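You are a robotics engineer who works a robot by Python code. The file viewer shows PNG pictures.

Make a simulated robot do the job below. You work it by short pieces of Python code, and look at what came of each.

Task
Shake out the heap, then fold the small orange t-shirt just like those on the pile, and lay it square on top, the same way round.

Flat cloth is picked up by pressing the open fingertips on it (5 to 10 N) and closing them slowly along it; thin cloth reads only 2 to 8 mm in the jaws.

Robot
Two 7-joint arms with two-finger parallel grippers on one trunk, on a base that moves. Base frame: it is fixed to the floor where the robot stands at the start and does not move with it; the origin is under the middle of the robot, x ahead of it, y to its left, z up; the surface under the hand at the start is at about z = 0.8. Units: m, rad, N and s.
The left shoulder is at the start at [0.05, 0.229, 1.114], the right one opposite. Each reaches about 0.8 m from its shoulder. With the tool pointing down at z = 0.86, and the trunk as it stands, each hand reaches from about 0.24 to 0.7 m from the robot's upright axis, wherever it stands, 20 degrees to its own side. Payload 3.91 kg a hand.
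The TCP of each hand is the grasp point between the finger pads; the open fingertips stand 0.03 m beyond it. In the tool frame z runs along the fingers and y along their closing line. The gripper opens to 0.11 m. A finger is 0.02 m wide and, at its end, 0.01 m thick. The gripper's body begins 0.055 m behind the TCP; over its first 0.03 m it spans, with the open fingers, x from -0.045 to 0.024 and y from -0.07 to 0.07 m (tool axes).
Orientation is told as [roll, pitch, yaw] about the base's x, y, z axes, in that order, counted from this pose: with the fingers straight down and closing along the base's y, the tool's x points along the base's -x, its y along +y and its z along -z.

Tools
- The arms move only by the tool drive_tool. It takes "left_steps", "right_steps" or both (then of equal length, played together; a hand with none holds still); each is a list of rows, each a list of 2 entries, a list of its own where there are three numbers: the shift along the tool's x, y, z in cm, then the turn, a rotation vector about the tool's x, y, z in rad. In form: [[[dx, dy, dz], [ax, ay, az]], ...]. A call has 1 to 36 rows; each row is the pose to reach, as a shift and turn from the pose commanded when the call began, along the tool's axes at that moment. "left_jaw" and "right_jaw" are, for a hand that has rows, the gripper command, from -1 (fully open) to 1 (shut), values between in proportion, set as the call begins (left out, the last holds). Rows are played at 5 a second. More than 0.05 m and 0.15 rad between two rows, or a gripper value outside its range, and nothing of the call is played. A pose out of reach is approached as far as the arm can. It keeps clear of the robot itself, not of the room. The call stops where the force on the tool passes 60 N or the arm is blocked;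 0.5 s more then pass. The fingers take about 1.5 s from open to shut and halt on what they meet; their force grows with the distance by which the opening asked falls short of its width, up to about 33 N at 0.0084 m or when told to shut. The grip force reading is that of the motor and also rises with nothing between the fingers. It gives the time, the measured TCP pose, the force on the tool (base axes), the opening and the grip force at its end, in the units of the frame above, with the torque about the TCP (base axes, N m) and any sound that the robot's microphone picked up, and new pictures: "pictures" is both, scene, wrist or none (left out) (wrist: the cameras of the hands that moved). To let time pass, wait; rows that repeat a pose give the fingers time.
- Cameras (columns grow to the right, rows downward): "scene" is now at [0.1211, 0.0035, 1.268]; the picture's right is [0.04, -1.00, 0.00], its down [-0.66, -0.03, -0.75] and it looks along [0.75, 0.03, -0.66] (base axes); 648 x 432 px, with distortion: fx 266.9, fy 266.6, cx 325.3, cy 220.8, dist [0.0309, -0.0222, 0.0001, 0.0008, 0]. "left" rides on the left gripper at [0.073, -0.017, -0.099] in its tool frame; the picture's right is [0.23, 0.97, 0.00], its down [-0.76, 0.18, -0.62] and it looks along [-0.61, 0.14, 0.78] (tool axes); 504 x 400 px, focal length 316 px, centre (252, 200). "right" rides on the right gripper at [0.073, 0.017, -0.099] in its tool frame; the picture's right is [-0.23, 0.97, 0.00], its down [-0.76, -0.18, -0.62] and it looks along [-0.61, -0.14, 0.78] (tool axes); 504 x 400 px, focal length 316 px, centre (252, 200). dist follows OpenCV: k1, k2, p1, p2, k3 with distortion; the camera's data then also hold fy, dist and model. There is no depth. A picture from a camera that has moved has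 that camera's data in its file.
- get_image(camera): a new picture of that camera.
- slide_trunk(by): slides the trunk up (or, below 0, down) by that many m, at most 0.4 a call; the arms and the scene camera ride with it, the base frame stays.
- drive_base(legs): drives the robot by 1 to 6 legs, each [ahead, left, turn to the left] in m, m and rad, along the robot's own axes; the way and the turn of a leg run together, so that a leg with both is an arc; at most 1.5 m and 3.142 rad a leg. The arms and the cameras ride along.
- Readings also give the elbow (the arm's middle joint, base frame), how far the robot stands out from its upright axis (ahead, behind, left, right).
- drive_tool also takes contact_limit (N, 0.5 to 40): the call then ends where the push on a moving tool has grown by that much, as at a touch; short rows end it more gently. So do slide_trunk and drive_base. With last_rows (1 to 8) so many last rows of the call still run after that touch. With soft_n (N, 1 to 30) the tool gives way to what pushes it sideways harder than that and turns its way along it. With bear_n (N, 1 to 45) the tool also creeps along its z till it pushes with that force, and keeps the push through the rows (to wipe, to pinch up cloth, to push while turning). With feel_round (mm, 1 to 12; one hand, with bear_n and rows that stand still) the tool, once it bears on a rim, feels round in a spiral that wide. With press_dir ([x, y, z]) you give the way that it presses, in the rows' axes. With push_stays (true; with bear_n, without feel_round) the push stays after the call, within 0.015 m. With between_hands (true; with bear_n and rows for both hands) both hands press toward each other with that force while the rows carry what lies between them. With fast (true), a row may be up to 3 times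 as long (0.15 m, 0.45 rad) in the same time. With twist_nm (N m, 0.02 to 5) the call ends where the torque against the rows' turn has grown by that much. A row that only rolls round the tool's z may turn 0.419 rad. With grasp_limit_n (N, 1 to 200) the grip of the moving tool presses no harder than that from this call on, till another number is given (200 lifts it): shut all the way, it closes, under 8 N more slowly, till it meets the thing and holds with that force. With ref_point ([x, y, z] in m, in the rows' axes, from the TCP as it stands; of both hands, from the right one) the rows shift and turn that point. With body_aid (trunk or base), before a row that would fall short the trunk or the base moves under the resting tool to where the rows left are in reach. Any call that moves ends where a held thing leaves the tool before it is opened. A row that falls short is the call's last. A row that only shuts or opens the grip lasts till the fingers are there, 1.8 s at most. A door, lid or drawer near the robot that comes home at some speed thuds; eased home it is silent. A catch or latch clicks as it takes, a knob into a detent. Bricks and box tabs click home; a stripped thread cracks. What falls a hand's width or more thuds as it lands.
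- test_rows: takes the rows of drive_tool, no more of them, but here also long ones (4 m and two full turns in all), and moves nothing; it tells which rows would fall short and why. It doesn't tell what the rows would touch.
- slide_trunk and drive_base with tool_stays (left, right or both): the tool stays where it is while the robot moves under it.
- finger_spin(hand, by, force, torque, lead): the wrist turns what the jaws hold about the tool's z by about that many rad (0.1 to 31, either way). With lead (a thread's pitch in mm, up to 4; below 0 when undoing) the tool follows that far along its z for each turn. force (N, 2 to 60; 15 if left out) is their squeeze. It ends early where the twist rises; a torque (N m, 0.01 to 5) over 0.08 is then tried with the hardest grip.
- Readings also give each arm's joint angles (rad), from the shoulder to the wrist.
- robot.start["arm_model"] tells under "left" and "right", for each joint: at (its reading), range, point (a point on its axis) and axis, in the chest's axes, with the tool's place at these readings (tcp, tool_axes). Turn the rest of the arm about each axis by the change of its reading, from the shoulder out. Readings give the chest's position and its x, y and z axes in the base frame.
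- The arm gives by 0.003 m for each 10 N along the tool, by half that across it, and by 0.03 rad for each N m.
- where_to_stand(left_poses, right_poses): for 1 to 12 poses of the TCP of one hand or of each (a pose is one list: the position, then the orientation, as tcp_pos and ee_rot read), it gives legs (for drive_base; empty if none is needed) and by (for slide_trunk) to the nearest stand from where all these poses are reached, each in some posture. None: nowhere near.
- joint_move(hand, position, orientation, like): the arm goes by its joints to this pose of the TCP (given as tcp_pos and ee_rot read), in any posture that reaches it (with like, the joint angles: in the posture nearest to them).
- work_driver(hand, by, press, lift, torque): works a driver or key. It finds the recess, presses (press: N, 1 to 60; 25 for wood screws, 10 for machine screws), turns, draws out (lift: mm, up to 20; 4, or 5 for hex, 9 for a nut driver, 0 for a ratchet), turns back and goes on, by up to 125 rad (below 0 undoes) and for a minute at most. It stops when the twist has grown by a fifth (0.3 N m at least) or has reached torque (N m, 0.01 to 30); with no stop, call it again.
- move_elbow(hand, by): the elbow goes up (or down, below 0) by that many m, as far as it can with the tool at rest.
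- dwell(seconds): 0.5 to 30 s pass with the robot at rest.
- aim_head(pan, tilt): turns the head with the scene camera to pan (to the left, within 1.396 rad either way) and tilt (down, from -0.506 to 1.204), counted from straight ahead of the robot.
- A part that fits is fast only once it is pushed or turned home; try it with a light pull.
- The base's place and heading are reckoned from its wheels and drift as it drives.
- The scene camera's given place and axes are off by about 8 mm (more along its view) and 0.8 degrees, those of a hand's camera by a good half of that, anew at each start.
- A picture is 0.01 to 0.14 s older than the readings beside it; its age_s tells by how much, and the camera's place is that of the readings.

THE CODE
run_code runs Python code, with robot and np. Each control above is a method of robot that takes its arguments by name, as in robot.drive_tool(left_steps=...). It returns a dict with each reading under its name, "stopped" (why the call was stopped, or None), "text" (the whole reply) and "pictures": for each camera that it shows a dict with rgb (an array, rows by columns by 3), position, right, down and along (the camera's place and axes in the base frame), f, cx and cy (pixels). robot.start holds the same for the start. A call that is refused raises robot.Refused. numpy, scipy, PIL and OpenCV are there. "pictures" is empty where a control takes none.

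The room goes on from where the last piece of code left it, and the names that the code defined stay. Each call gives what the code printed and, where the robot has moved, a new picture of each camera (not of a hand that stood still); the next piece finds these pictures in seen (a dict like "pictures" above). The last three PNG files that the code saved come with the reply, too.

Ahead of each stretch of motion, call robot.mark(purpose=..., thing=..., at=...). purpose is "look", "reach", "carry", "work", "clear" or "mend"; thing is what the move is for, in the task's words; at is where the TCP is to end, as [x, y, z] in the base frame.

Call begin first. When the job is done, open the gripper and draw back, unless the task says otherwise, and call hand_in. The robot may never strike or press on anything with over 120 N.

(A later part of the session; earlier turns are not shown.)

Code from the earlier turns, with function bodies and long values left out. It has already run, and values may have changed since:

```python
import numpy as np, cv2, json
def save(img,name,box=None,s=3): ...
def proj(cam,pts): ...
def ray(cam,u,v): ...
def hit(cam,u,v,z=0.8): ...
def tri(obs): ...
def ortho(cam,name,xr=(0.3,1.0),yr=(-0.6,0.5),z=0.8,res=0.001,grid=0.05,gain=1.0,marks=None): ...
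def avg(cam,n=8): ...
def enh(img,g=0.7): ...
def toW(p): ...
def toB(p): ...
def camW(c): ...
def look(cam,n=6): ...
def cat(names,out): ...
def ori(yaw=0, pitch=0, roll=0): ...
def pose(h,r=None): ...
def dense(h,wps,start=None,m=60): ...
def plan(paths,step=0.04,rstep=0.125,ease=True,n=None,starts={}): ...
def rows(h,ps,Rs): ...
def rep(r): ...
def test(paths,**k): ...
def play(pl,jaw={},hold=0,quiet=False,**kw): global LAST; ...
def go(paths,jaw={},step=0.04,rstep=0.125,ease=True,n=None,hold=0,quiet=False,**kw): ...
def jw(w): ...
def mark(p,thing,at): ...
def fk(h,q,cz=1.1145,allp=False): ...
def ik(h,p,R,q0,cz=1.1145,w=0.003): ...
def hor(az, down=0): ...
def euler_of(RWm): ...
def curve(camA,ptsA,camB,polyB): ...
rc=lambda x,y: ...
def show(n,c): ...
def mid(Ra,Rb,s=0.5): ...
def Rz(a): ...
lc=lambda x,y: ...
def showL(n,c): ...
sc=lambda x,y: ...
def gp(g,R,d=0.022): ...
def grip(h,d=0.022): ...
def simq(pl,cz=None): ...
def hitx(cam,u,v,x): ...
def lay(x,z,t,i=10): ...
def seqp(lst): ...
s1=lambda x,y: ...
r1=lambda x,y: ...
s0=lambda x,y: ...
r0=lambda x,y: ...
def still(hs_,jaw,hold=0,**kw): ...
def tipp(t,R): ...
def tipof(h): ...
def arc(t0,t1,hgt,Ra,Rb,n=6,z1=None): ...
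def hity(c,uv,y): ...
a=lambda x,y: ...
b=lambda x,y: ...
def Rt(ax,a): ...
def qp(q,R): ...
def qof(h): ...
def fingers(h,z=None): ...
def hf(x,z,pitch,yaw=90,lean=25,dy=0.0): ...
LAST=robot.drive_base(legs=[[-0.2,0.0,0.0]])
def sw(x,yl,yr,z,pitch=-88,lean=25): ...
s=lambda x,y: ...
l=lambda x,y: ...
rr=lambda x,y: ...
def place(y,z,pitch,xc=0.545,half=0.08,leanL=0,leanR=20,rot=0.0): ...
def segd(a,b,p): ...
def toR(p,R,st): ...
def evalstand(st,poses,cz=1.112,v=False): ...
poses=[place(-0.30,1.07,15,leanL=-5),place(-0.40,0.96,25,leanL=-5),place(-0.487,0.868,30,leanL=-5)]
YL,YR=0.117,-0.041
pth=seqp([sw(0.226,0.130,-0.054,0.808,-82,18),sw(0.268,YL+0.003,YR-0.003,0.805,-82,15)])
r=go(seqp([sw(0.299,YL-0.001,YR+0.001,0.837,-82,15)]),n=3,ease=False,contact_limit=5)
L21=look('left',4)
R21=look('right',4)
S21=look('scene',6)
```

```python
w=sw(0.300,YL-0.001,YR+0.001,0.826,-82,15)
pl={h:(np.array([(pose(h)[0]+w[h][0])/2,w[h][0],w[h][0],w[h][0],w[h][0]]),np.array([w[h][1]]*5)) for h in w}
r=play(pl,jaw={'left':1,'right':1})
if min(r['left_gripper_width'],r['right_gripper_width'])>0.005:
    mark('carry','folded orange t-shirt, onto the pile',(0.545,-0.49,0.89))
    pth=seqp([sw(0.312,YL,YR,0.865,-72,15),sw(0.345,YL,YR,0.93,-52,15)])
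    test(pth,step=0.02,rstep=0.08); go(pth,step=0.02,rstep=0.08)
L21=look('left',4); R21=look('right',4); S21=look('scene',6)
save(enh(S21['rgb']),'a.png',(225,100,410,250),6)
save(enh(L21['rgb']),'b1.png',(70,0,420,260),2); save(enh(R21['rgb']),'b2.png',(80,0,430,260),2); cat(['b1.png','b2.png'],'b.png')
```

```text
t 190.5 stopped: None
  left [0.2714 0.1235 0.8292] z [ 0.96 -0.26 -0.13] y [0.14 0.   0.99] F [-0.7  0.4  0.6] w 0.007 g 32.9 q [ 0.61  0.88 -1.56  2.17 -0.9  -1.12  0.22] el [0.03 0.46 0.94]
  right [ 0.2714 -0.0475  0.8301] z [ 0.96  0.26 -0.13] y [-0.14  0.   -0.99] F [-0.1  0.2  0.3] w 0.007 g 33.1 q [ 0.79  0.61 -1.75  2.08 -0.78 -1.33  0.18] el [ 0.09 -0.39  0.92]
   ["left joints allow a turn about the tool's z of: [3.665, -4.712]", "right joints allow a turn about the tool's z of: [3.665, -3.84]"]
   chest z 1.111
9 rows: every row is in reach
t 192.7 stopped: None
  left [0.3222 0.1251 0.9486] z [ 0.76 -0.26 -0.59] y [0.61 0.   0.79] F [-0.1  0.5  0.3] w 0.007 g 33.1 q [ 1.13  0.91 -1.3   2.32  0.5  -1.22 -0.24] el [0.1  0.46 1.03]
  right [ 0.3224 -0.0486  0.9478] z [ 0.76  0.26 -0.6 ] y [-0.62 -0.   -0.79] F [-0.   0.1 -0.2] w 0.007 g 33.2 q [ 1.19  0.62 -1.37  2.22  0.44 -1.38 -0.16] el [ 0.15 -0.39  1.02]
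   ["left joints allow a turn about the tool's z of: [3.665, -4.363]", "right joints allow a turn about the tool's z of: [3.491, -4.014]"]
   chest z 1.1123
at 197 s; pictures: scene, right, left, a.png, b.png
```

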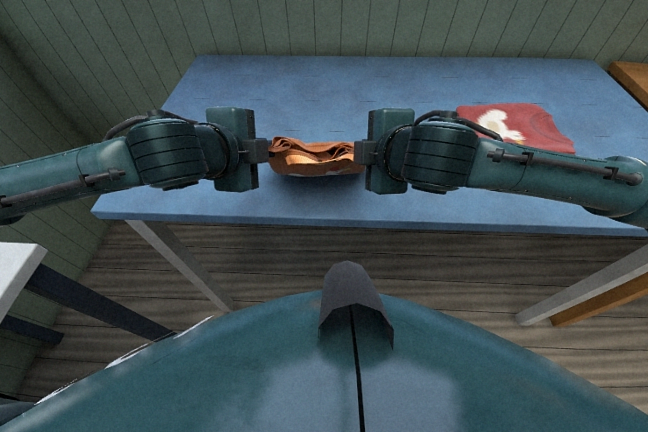

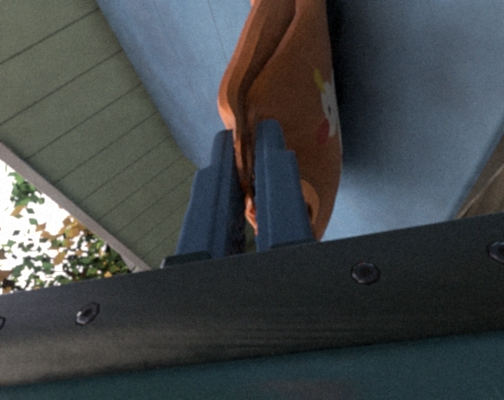

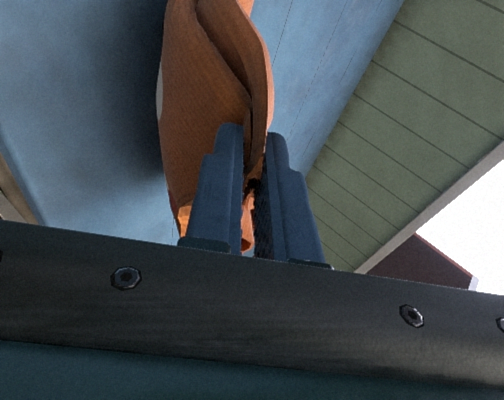

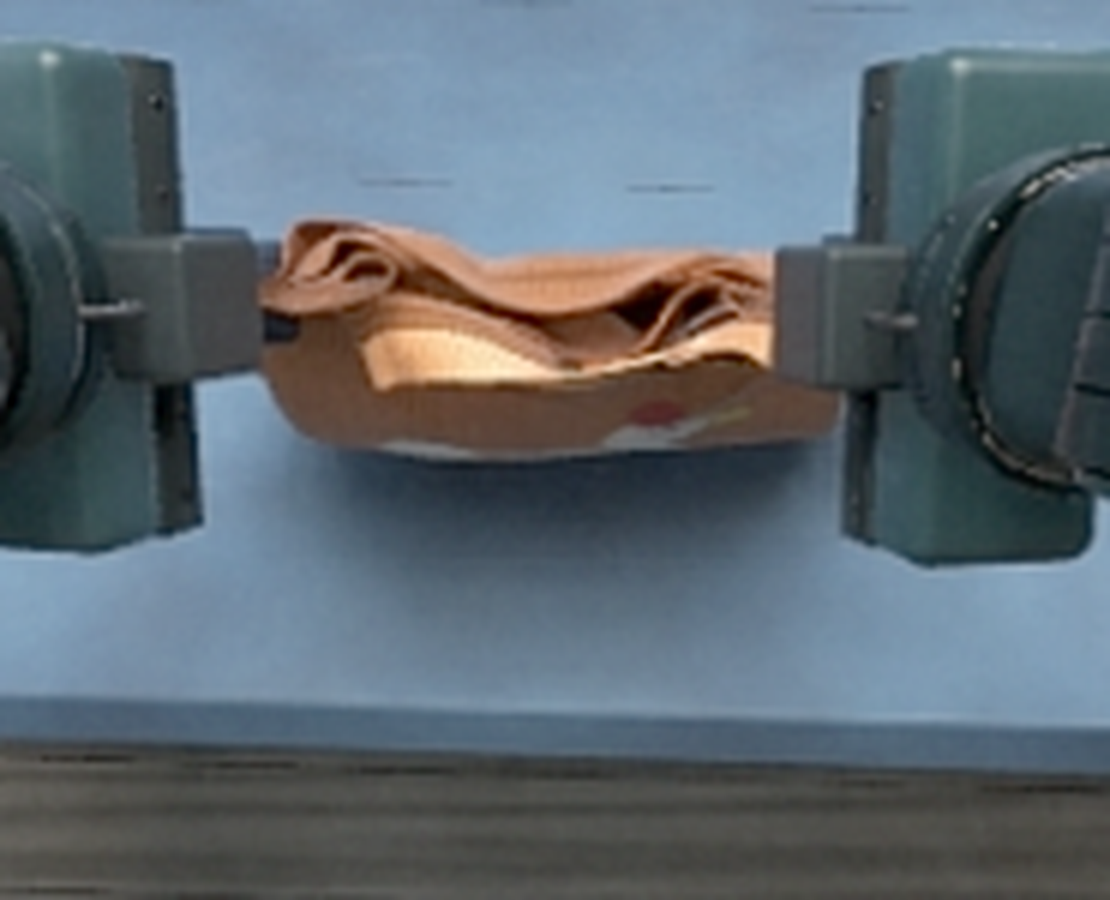

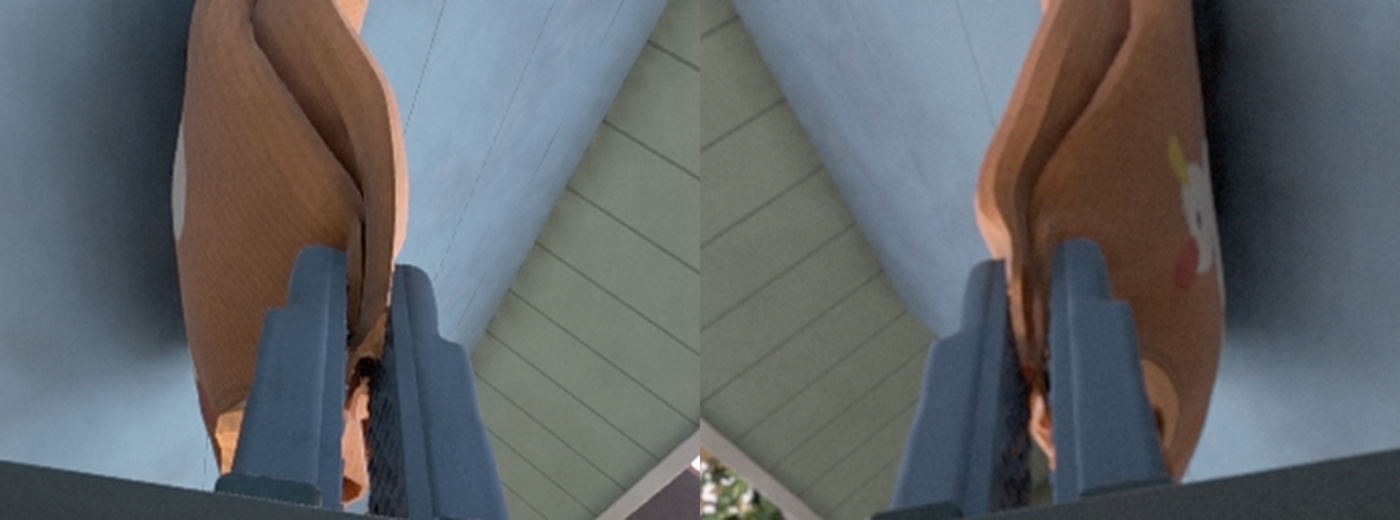

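```python
def pair(c,az,pitch,leanL=15,leanR=15,half=0.079):
    RL_=Rz(az)@Rt('y',pitch)@ori(-90)@Rt('y',-leanL); RR_=Rz(az)@Rt('y',pitch)@ori(90)@Rt('y',-leanR)
    d=Rz(az)@np.array([0,half,0]); c=np.array(c,float)
    return {'left':tipp(c+d,RL_),'right':tipp(c-d,RR_)}
pth=seqp([pair((0.385,0.038,1.0),0,-30),pair((0.39,0.045,1.09),0,-10,12,15)])
test(pth,step=0.025,rstep=0.09); go(pth,step=0.025,rstep=0.09)
L22=look('left',4); R22=look('right',4); S22=look('scene',8)
save(enh(S22['rgb']),'a.png',(225,20,410,220),5)
ST=(0.035,-0.345,-33)
cur=np.r_[toW(LAST['chest position'])[:2],0]
def atcur(cW,azW):
    c=Rz(ST[2]).T@(np.array(cW)-[ST[0],ST[1],0]); return c+[cur[0],cur[1],0],azW-ST[2]
c1,a1=atcur((0.545,-0.31,1.09),-90); print(c1,a1)
pthT=seqp([pair((0.35,0.17,1.095),-28,3,3,18),pair(c1,a1,18,-6,20)])
test(pthT,step=0.03,rstep=0.09)
print(evalstand(ST,[pair((0.545,-0.31,1.09),-90,18,-6,20),pair((0.545,-0.40,0.96),-90,28,-6,20),pair((0.545,-0.495,0.868),-90,33,-6,20)],v=True))
```

```text
10 rows: every row is in reach
t 199.0 stopped: None
  left [0.3851 0.1285 1.1188] z [ 0.17 -0.2  -0.96] y [0.98 0.01 0.18] F [ 0.3  0.1 -0.3] w 0.007 g 32.7 q [ 1.69  0.52 -1.12  1.42  1.58 -1.82 -0.65] el [0.18 0.37 1.15]
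  right [ 0.3857 -0.0417  1.1186] z [ 0.17  0.26 -0.95] y [-0.98 -0.   -0.17] F [-0.1 -0.2 -0.5] w 0.007 g 32.5 q [ 1.66  0.29 -1.06  1.32  1.5  -1.8  -0.57] el [ 0.2  -0.3   1.15]
   ["left joints allow a turn about the tool's z of: [2.269, -3.665]", "right joints allow a turn about the tool's z of: [3.491, -2.443]"]
   chest z 1.1121
[0.26317278 0.30886224 1.09      ] -57
15 rows: every row is in reach
left [ 2.22  0.78 -1.96  1.45  1.77 -1.96 -2.04] [0.49 0.28 1.3 ] [0.24 0.43 1.25]
right [ 2.04 -0.27 -1.45  1.31  1.85 -1.24  1.12] [0.31 0.17 1.29] [ 0.31 -0.13  1.25]
left [ 1.92  0.46 -2.04  1.27  1.71 -1.82 -1.9 ] [0.56 0.18 1.15] [0.32 0.35 1.2 ]
right [ 1.72  0.08 -1.63  1.64  1.66 -0.92  1.09] [0.38 0.07 1.14] [ 0.36 -0.23  1.16]
left [ 1.62  0.02 -2.08  0.63  1.67 -1.79 -2.05] [0.62 0.08 1.05] [0.36 0.22 1.12]
right [ 1.48  0.33 -1.68  1.64  1.68 -0.8   0.76] [ 0.44 -0.03  1.04] [ 0.35 -0.31  1.08]
{'reach': 0.593, 'err': 0.0, 'clear': 0.183, 'lim': 0.05, 'chest': 0.314}
at 200 s; pictures: scene, right, left, a.png
```

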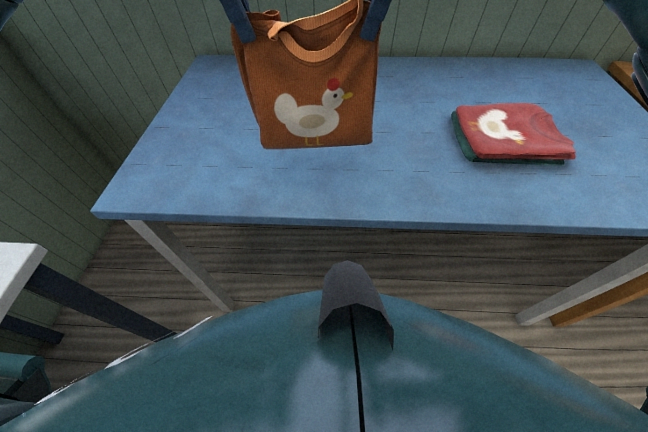

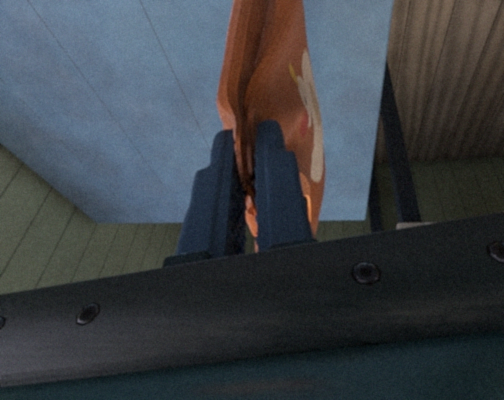

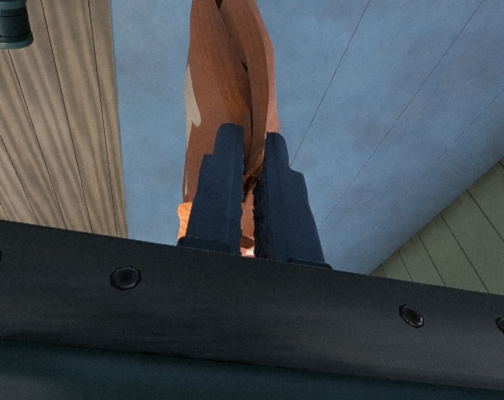

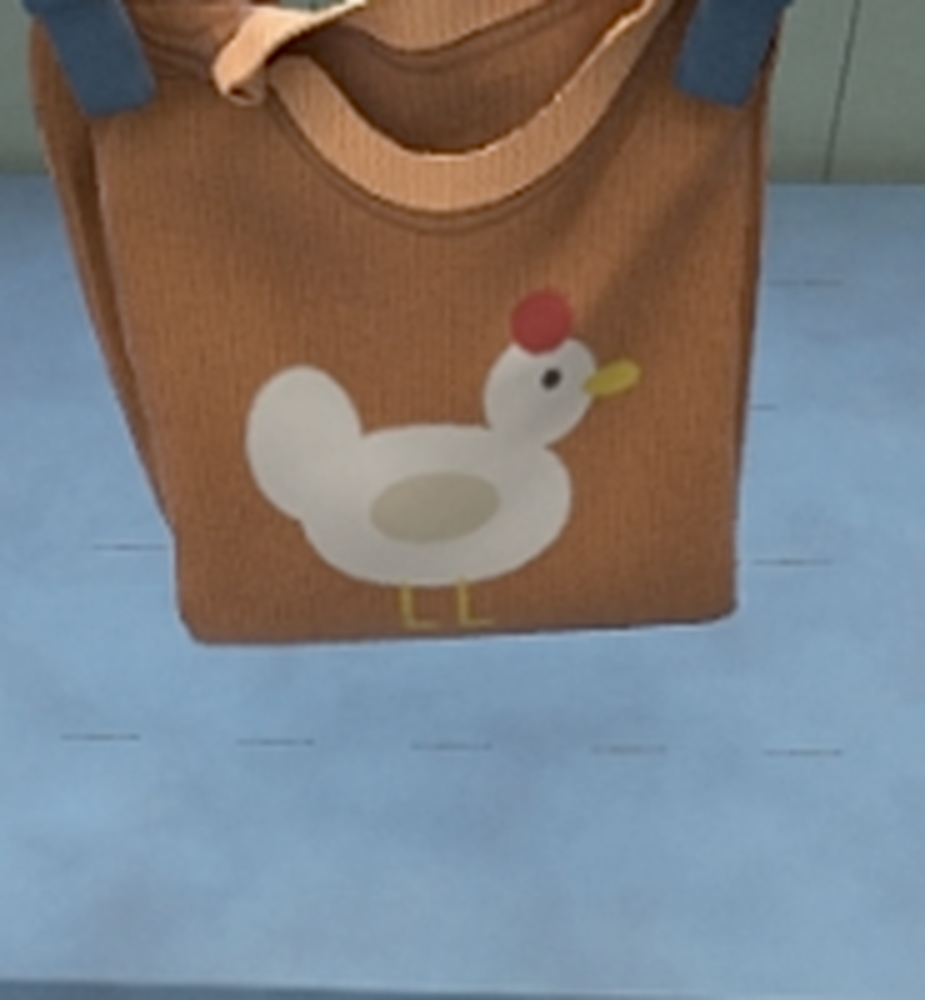

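```python
print([hitx(S22,u,v,0.385).round(3) for u,v in[(262,148),(316,146),(372,142),(312,120.5),(244,43),(373,41)]])
print(tipof('left'),tipof('right'))
go(pthT,step=0.03,rstep=0.09)
now=toW(LAST['chest position']); hd=LAST['robot x, y, heading'][2]-(-0.2325); print(now,hd)
th=np.radians(ST[2])-hd
D=Rz(np.degrees(hd)).T[:2,:2]@(np.array(ST[:2])-now[:2])
V=np.array([[np.sin(th)/th,-(1-np.cos(th))/th],[(1-np.cos(th))/th,np.sin(th)/th]]); al=np.linalg.solve(V,D); print(al,th)
```

```text
[array([0.385, 0.149, 0.899]), array([0.385, 0.041, 0.907]), array([ 0.385, -0.066,  0.92 ]), array([0.385, 0.047, 0.963]), array([0.385, 0.139, 1.083]), array([ 0.385, -0.043,  1.089])]
[0.39027062 0.12243862 1.08987891] [ 0.39066047 -0.0340121   1.09004658]
t 203.0 stopped: None
  left [0.3327 0.3434 1.1177] z [-0.09  0.32 -0.94] y [ 0.51 -0.8  -0.31] F [-0.4 -0.1 -0.8] w 0.007 g 32.9 q [ 2.3   0.77 -2.08  1.45  1.83 -1.91 -2.06] el [0.09 0.43 1.26]
  right [0.193  0.2532 1.1168] z [ 0.13  0.43 -0.89] y [-0.52  0.8   0.31] F [-0.4 -0.2 -0.3] w 0.007 g 33.0 q [ 1.76 -0.35 -1.16  1.3   1.47 -1.52  1.14] el [ 0.18 -0.11  1.17]
   ["left joints allow a turn about the tool's z of: [0.873, -5.061]", "right joints allow a turn about the tool's z of: [1.745, -4.014]"]
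   chest z 1.1124
[-0.14551008  0.00184012  1.1124    ] -0.00949999999999998
[ 0.2766009  -0.28377516] -0.5664586531581288
at 203 s; pictures: scene, right, left
```

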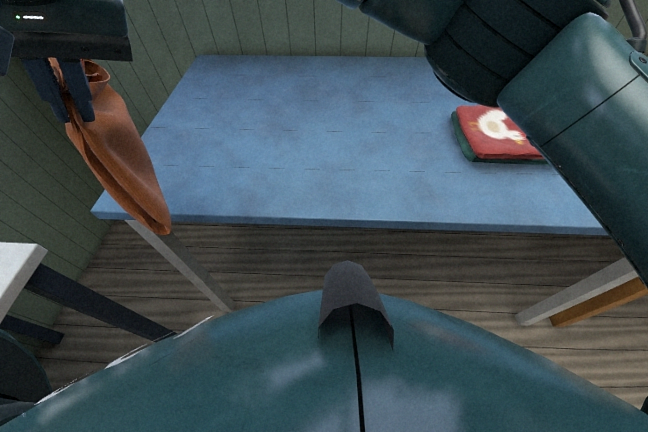

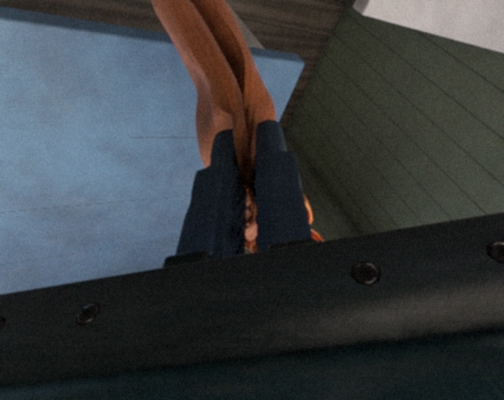

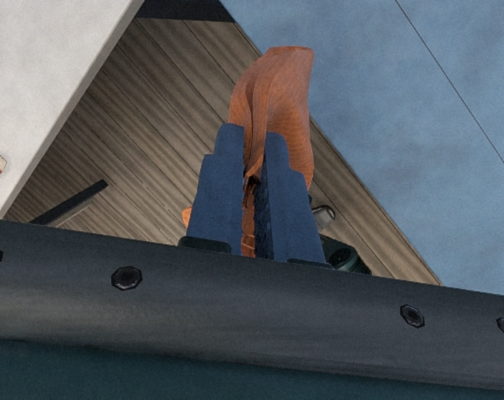

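```python
LAST=robot.drive_base(legs=[[float(al[0]),float(al[1]),float(th)]]); rep(LAST)
print(toW(LAST['chest position']),LAST['chest axes'],tipof('left'),tipof('right'))
LAST=robot.aim_head(pan=0.42,tilt=0.8)
S23=look('scene',8); L23=look('left',4); R23=look('right',4)
ortho(S23,'a.png',(0.25,0.8),(-0.7,-0.1),z=0.845,res=0.0006,gain=1.2,grid=0.02)
```

```text
t 207.4 stopped: None
  left [ 0.6212 -0.3148  1.1177] z [ 0.1   0.31 -0.94] y [-0.   -0.95 -0.31] F [ 0.1  0.2 -1. ] w 0.007 g 33.4 q [ 2.3   0.77 -2.08  1.45  1.83 -1.91 -2.06] el [ 0.47 -0.11  1.26]
  right [ 0.455  -0.3143  1.1167] z [ 0.34  0.29 -0.89] y [0.   0.95 0.31] F [-0.1 -0.1 -0.3] w 0.0066 g 32.9 q [ 1.76 -0.35 -1.16  1.3   1.47 -1.52  1.14] el [ 0.25 -0.61  1.17]
   chest z 1.1123
[ 0.03415273 -0.34007194  1.1123    ] [[0.683, -0.7305, -0.0001], [0.7305, 0.683, 0.0001], [0.0, -0.0002, 1.0]] [ 0.62425266 -0.30540258  1.08935807] [ 0.46525293 -0.30545243  1.08993373]
at 209 s; pictures: scene, right, left, a.png
```

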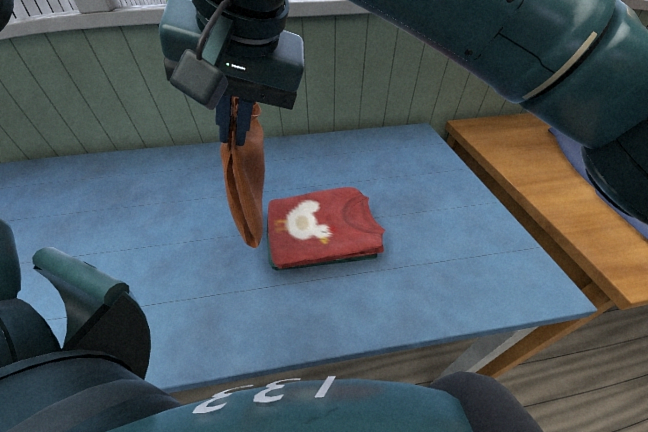

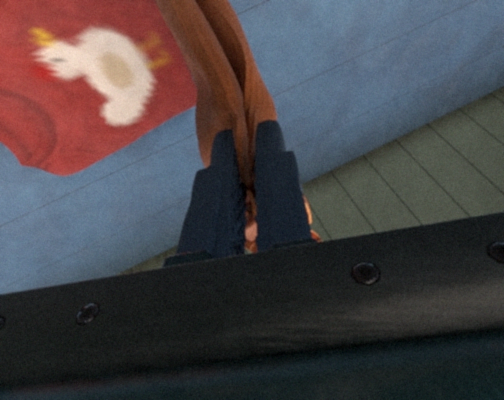

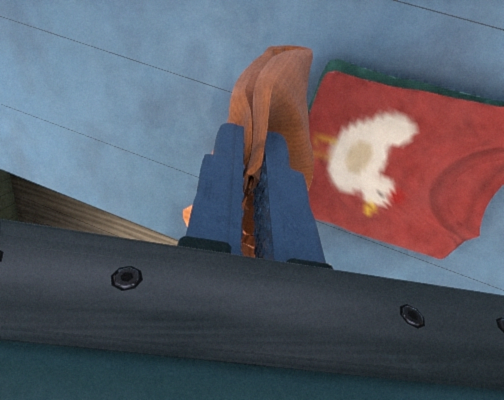

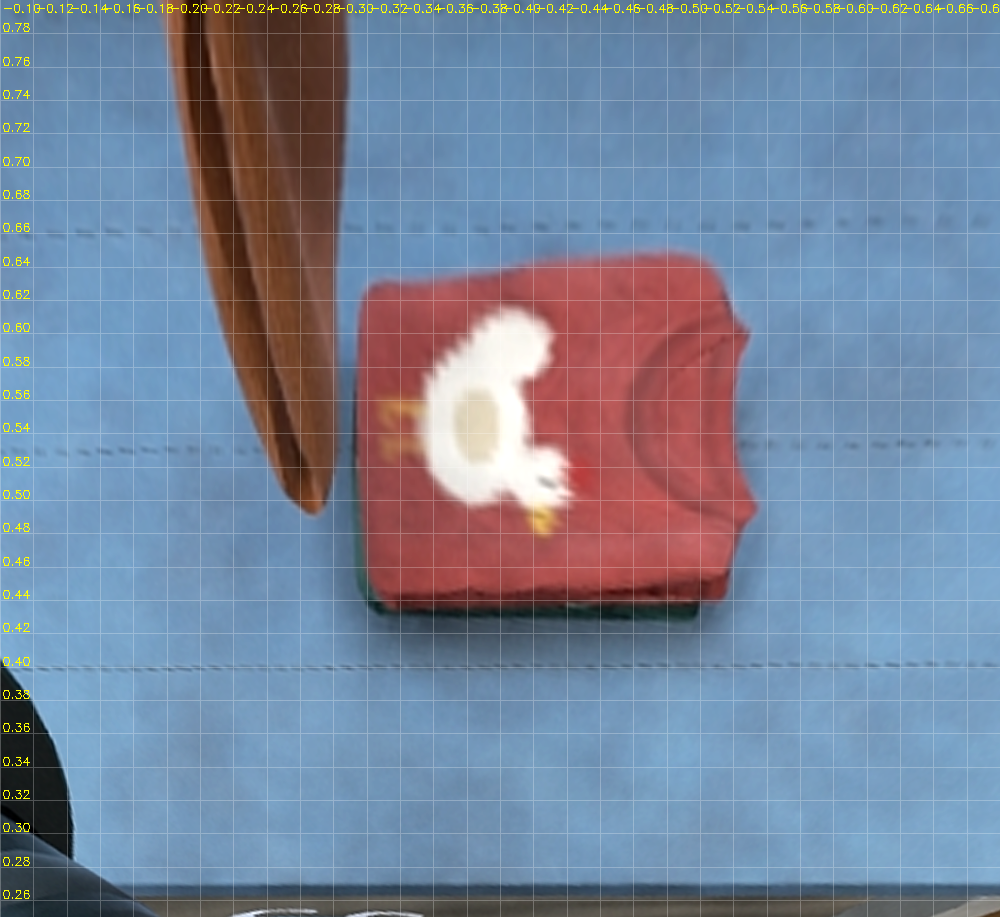

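```python
save(enh(S23['rgb']),'a.png',(210,130,400,285),7)
save(enh(L23['rgb']),'b.png',(210,30,504,280),4)
save(enh(R23['rgb']),'c.png',(0,0,300,200),4)
```

```text
at 209 s; pictures: a.png, b.png, c.png
```

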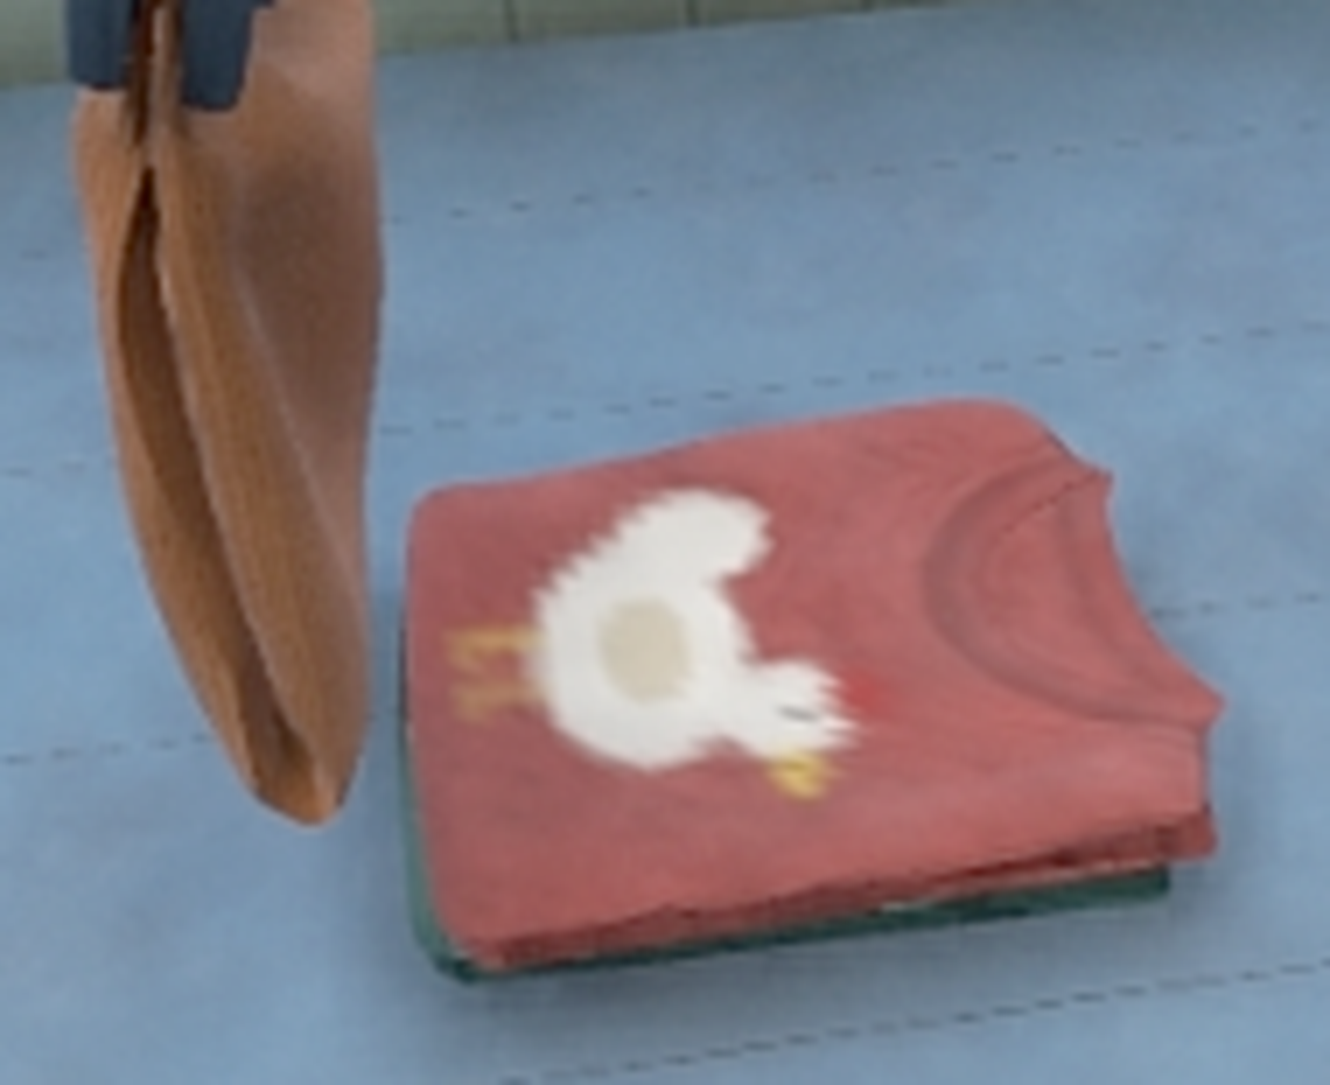

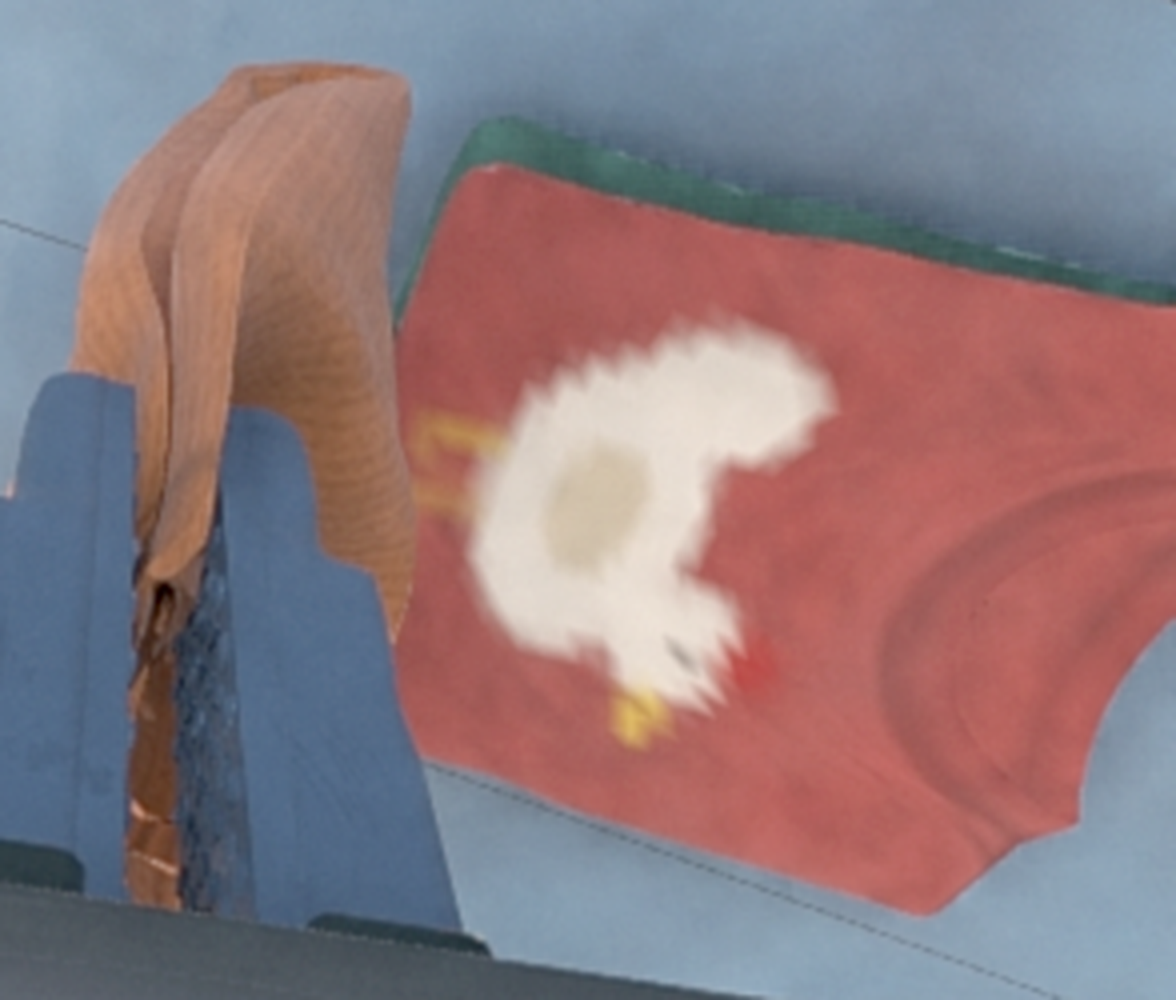

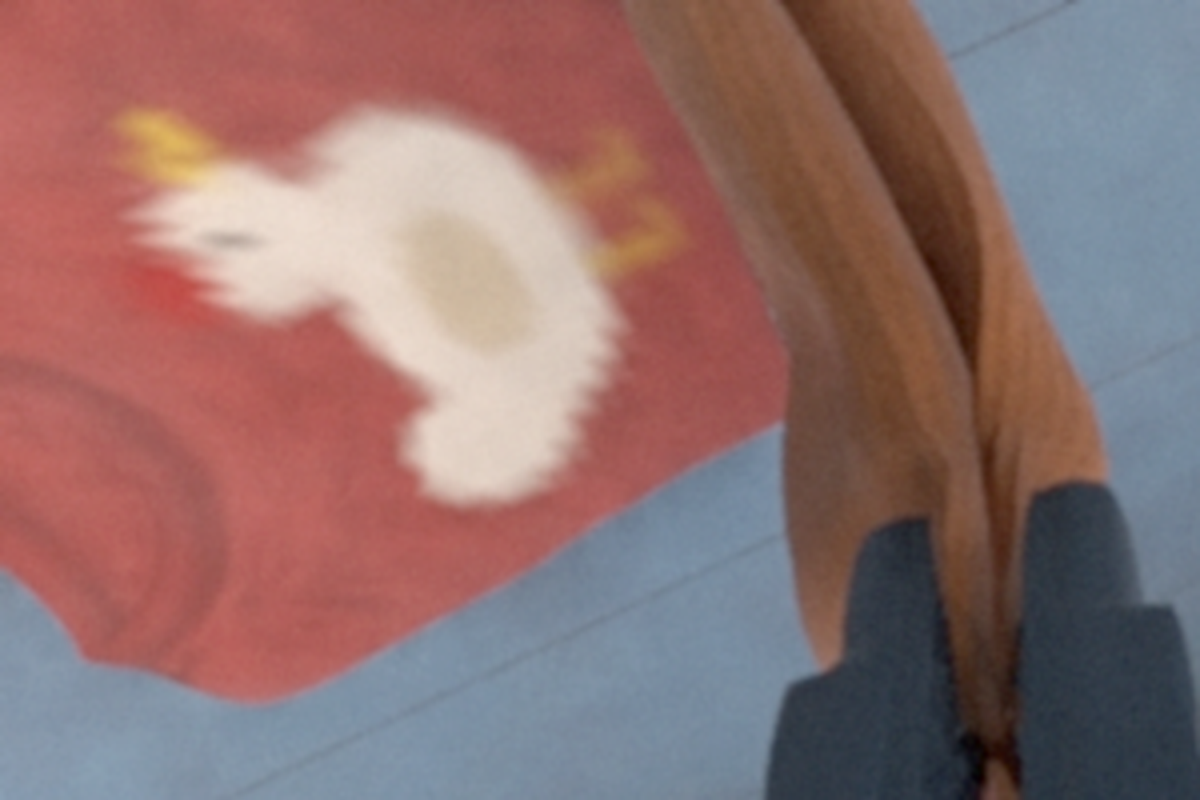

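```python
s=lambda x,y:(S23,210+x/7-0.5,130+y/7-0.5); l=lambda x,y:(L23,210+x/4-0.5,30+y/4-0.5); rr=lambda x,y:(R23,x/4-0.5,y/4-0.5)
F={'wing':[s(645,648),l(598,505),rr(467,280)],'eye':[s(798,713),l(682,657),rr(230,239)],'colfar':[s(1112,475),rr(82,658)],'colnear':[s(1225,703),l(1080,822)],'shnear':[s(1205,805),l(935,913)],'farcorner':[s(420,495),l(480,170)],'neck':[s(925,590),l(882,670),rr(222,500)]}
for k,o in F.items():
    t=tri(o); print(k,t[0].round(4),np.round(t[1],4), 'LR' if len(o)==3 else '',tri(o[1:])[0].round(4) if len(o)==3 else '')
print('near bottom',hitx(*s(312,825),0.44).round(3),'far bottom',hitx(*l(320,65),0.645).round(3),hit(*l(320,65),z=0.90).round(3))
for c,n in((S23,'s'),(L23,'l'),(R23,'r')): ortho(c,n+'.png',(0.41,0.69),(-0.57,-0.28),z=0.848,res=0.00062,gain=1.1,grid=0.02)
cat(['s.png','l.png','r.png'],'a.png')
print('table edge',hit(S23,300,366).round(3),hit(S23,500,332).round(3))
```

```text
wing [ 0.5514 -0.3849  0.8296] [0.0064 0.0025 0.0081] LR [ 0.5496 -0.3857  0.8173]
eye [ 0.514  -0.4281  0.8335] [0.0055 0.0023 0.007 ] LR [ 0.5117 -0.4299  0.8228]
colfar [ 0.5921 -0.5434  0.8465] [0.0057 0.0057]  
colnear [ 0.5056 -0.5602  0.8314] [0. 0.]  
shnear [ 0.4616 -0.5379  0.8394] [0.0006 0.0006]  
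farcorner [ 0.6367 -0.3185  0.8375] [0. 0.]  
neck [ 0.5466 -0.4699  0.8606] [0.0052 0.004  0.008 ] LR [ 0.548  -0.4655  0.8692]
near bottom [ 0.44  -0.299  0.907] far bottom [ 0.645 -0.256  0.772] [ 0.656 -0.278  0.9  ]
table edge [ 0.279 -0.353  0.8  ] [ 0.277 -0.692  0.8  ]
at 209 s; pictures: a.png
```

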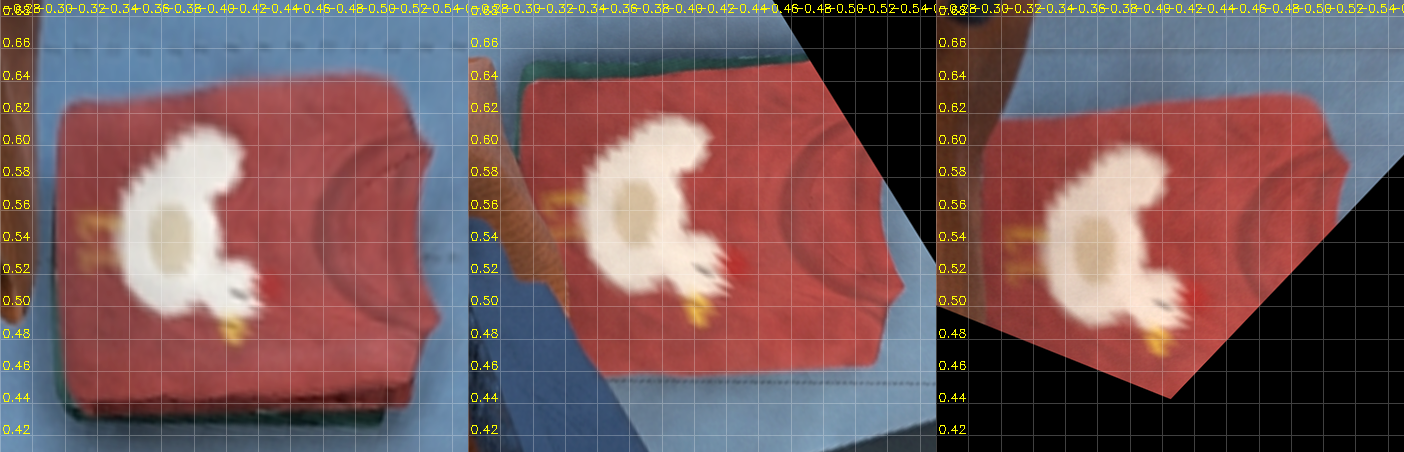

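```python
pth=seqp([pair((0.544,-0.333,1.045),-90,20,-6,20),pair((0.544,-0.362,1.015),-90.5,23,-6,20),pair((0.545,-0.43,0.963),-91,30,-6,20)])
test(pth,step=0.014,rstep=0.08)
test(seqp([pair((0.544,-0.362,1.015),-90.5,23,-6,20),pair((0.545,-0.43,0.963),-91,30,-6,20),pair((0.547,-0.48,0.905),-91,33,-8,20),pair((0.548,-0.502,0.868),-91,35,-10,20)]),step=0.02,rstep=0.08)
go(pth,step=0.014,rstep=0.08)
S24=look('scene',8); L24=look('left',4); R24=look('right',4)
save(enh(S24['rgb']),'a.png',(230,130,420,285),7)
```

```text
15 rows: every row is in reach
17 rows: every row is in reach
t 213.5 stopped: None
  left [ 0.6204 -0.4467  0.9892] z [ 0.11  0.5  -0.86] y [-0.02 -0.87 -0.5 ] F [-0.1  0.5 -0.6] w 0.007 g 32.1 q [ 1.92  0.31 -2.11  1.1   1.79 -1.82 -1.96] el [ 0.48 -0.27  1.2 ]
  right [ 0.4545 -0.4415  0.9876] z [ 0.35  0.46 -0.81] y [0.01 0.87 0.5 ] F [-0.   0.1 -0.3] w 0.0066 g 32.9 q [ 1.36  0.12 -1.24  1.66  1.39 -1.26  1.01] el [ 0.19 -0.74  1.05]
   ["left joints allow a turn about the tool's z of: [1.047, -5.061]", "right joints allow a turn about the tool's z of: [2.269, -4.014]"]
   chest z 1.1124
at 213 s; pictures: scene, right, left, a.png
```

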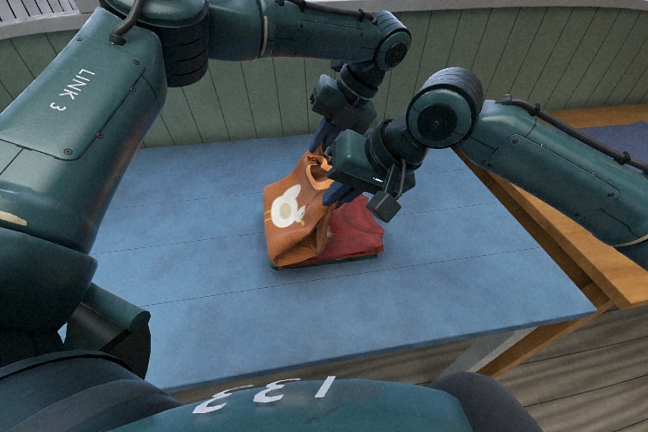

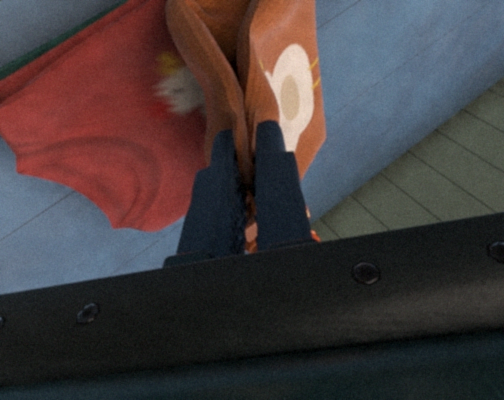

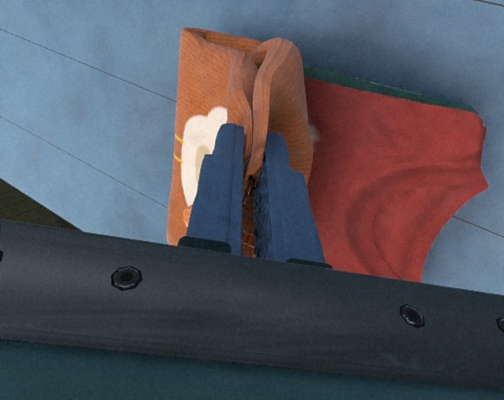

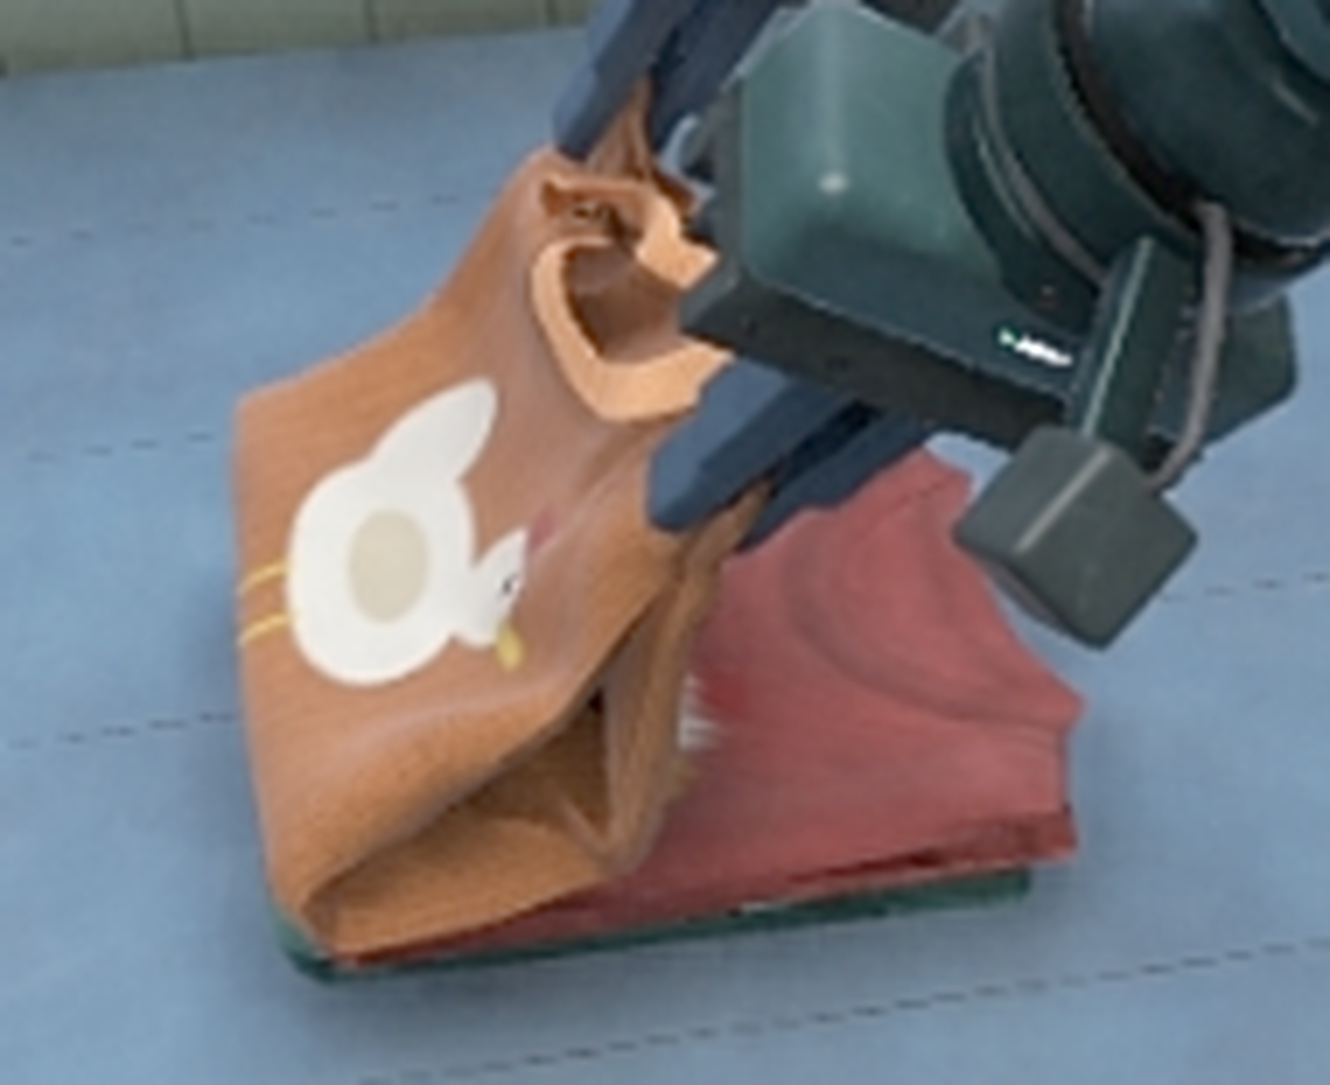

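```python
s=lambda x,y:(S24,230+x/7-0.5,130+y/7-0.5)
print('orange far fold corner',tri([s(237,405),(L24,182,28)]))
print('orange near',hit(*s(335,955),z=0.845).round(3),hit(*s(620,868),z=0.85).round(3),'red near',hit(*s(345,965),z=0.832).round(3),hit(*s(1075,855),z=0.832).round(3))
print('red far (L)',hit(L24,310,79,0.838).round(3),hit(L24,465,110,0.845).round(3),'orange far low',hit(L24,290,42,0.85).round(3))
print('red shoulder',tri([(L24,488,186),s(968,478)]))
go(seqp([pair((0.546,-0.478,0.915),-91,33,-8,20),pair((0.547,-0.499,0.885),-91,35,-10,20)]),step=0.012,rstep=0.08)
S24=look('scene',8); L24=look('left',4); R24=look('right',4)
save(enh(S24['rgb']),'a.png',(230,130,420,285),7)
```

```text
orange far fold corner (array([ 0.65466494, -0.30754583,  0.86465109]), [0.0012841653085241794, 0.001284165308524194])
orange near [ 0.44  -0.33   0.845] [ 0.453 -0.408  0.85 ] red near [ 0.446 -0.331  0.832] [ 0.449 -0.539  0.832]
red far (L) [ 0.644 -0.411  0.838] [ 0.655 -0.517  0.845] orange far low [ 0.665 -0.392  0.85 ]
red shoulder (array([ 0.61223106, -0.55425026,  0.83300647]), [0.0012849643995028503, 0.0012849643995028396])
t 216.6 stopped: None
  left [ 0.6205 -0.5161  0.9092] z [ 0.19  0.56 -0.81] y [-0.01 -0.82 -0.57] F [-0.2  0.8 -0.4] w 0.007 g 32.8 q [ 1.67 -0.01 -2.17  0.66  1.71 -1.77 -2.05] el [ 0.45 -0.36  1.13]
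  right [ 0.4574 -0.5139  0.9083] z [ 0.35  0.54 -0.77] y [0.01 0.82 0.58] F [-0.   0.2  0.1] w 0.0066 g 32.9 q [ 1.16  0.3  -1.23  1.62  1.43 -1.14  0.73] el [ 0.14 -0.77  1.  ]
   ["left joints allow a turn about the tool's z of: [0.873, -5.061]", "right joints allow a turn about the tool's z of: [2.269, -3.665]"]
   chest z 1.1125
at 217 s; pictures: scene, right, left, a.png
```

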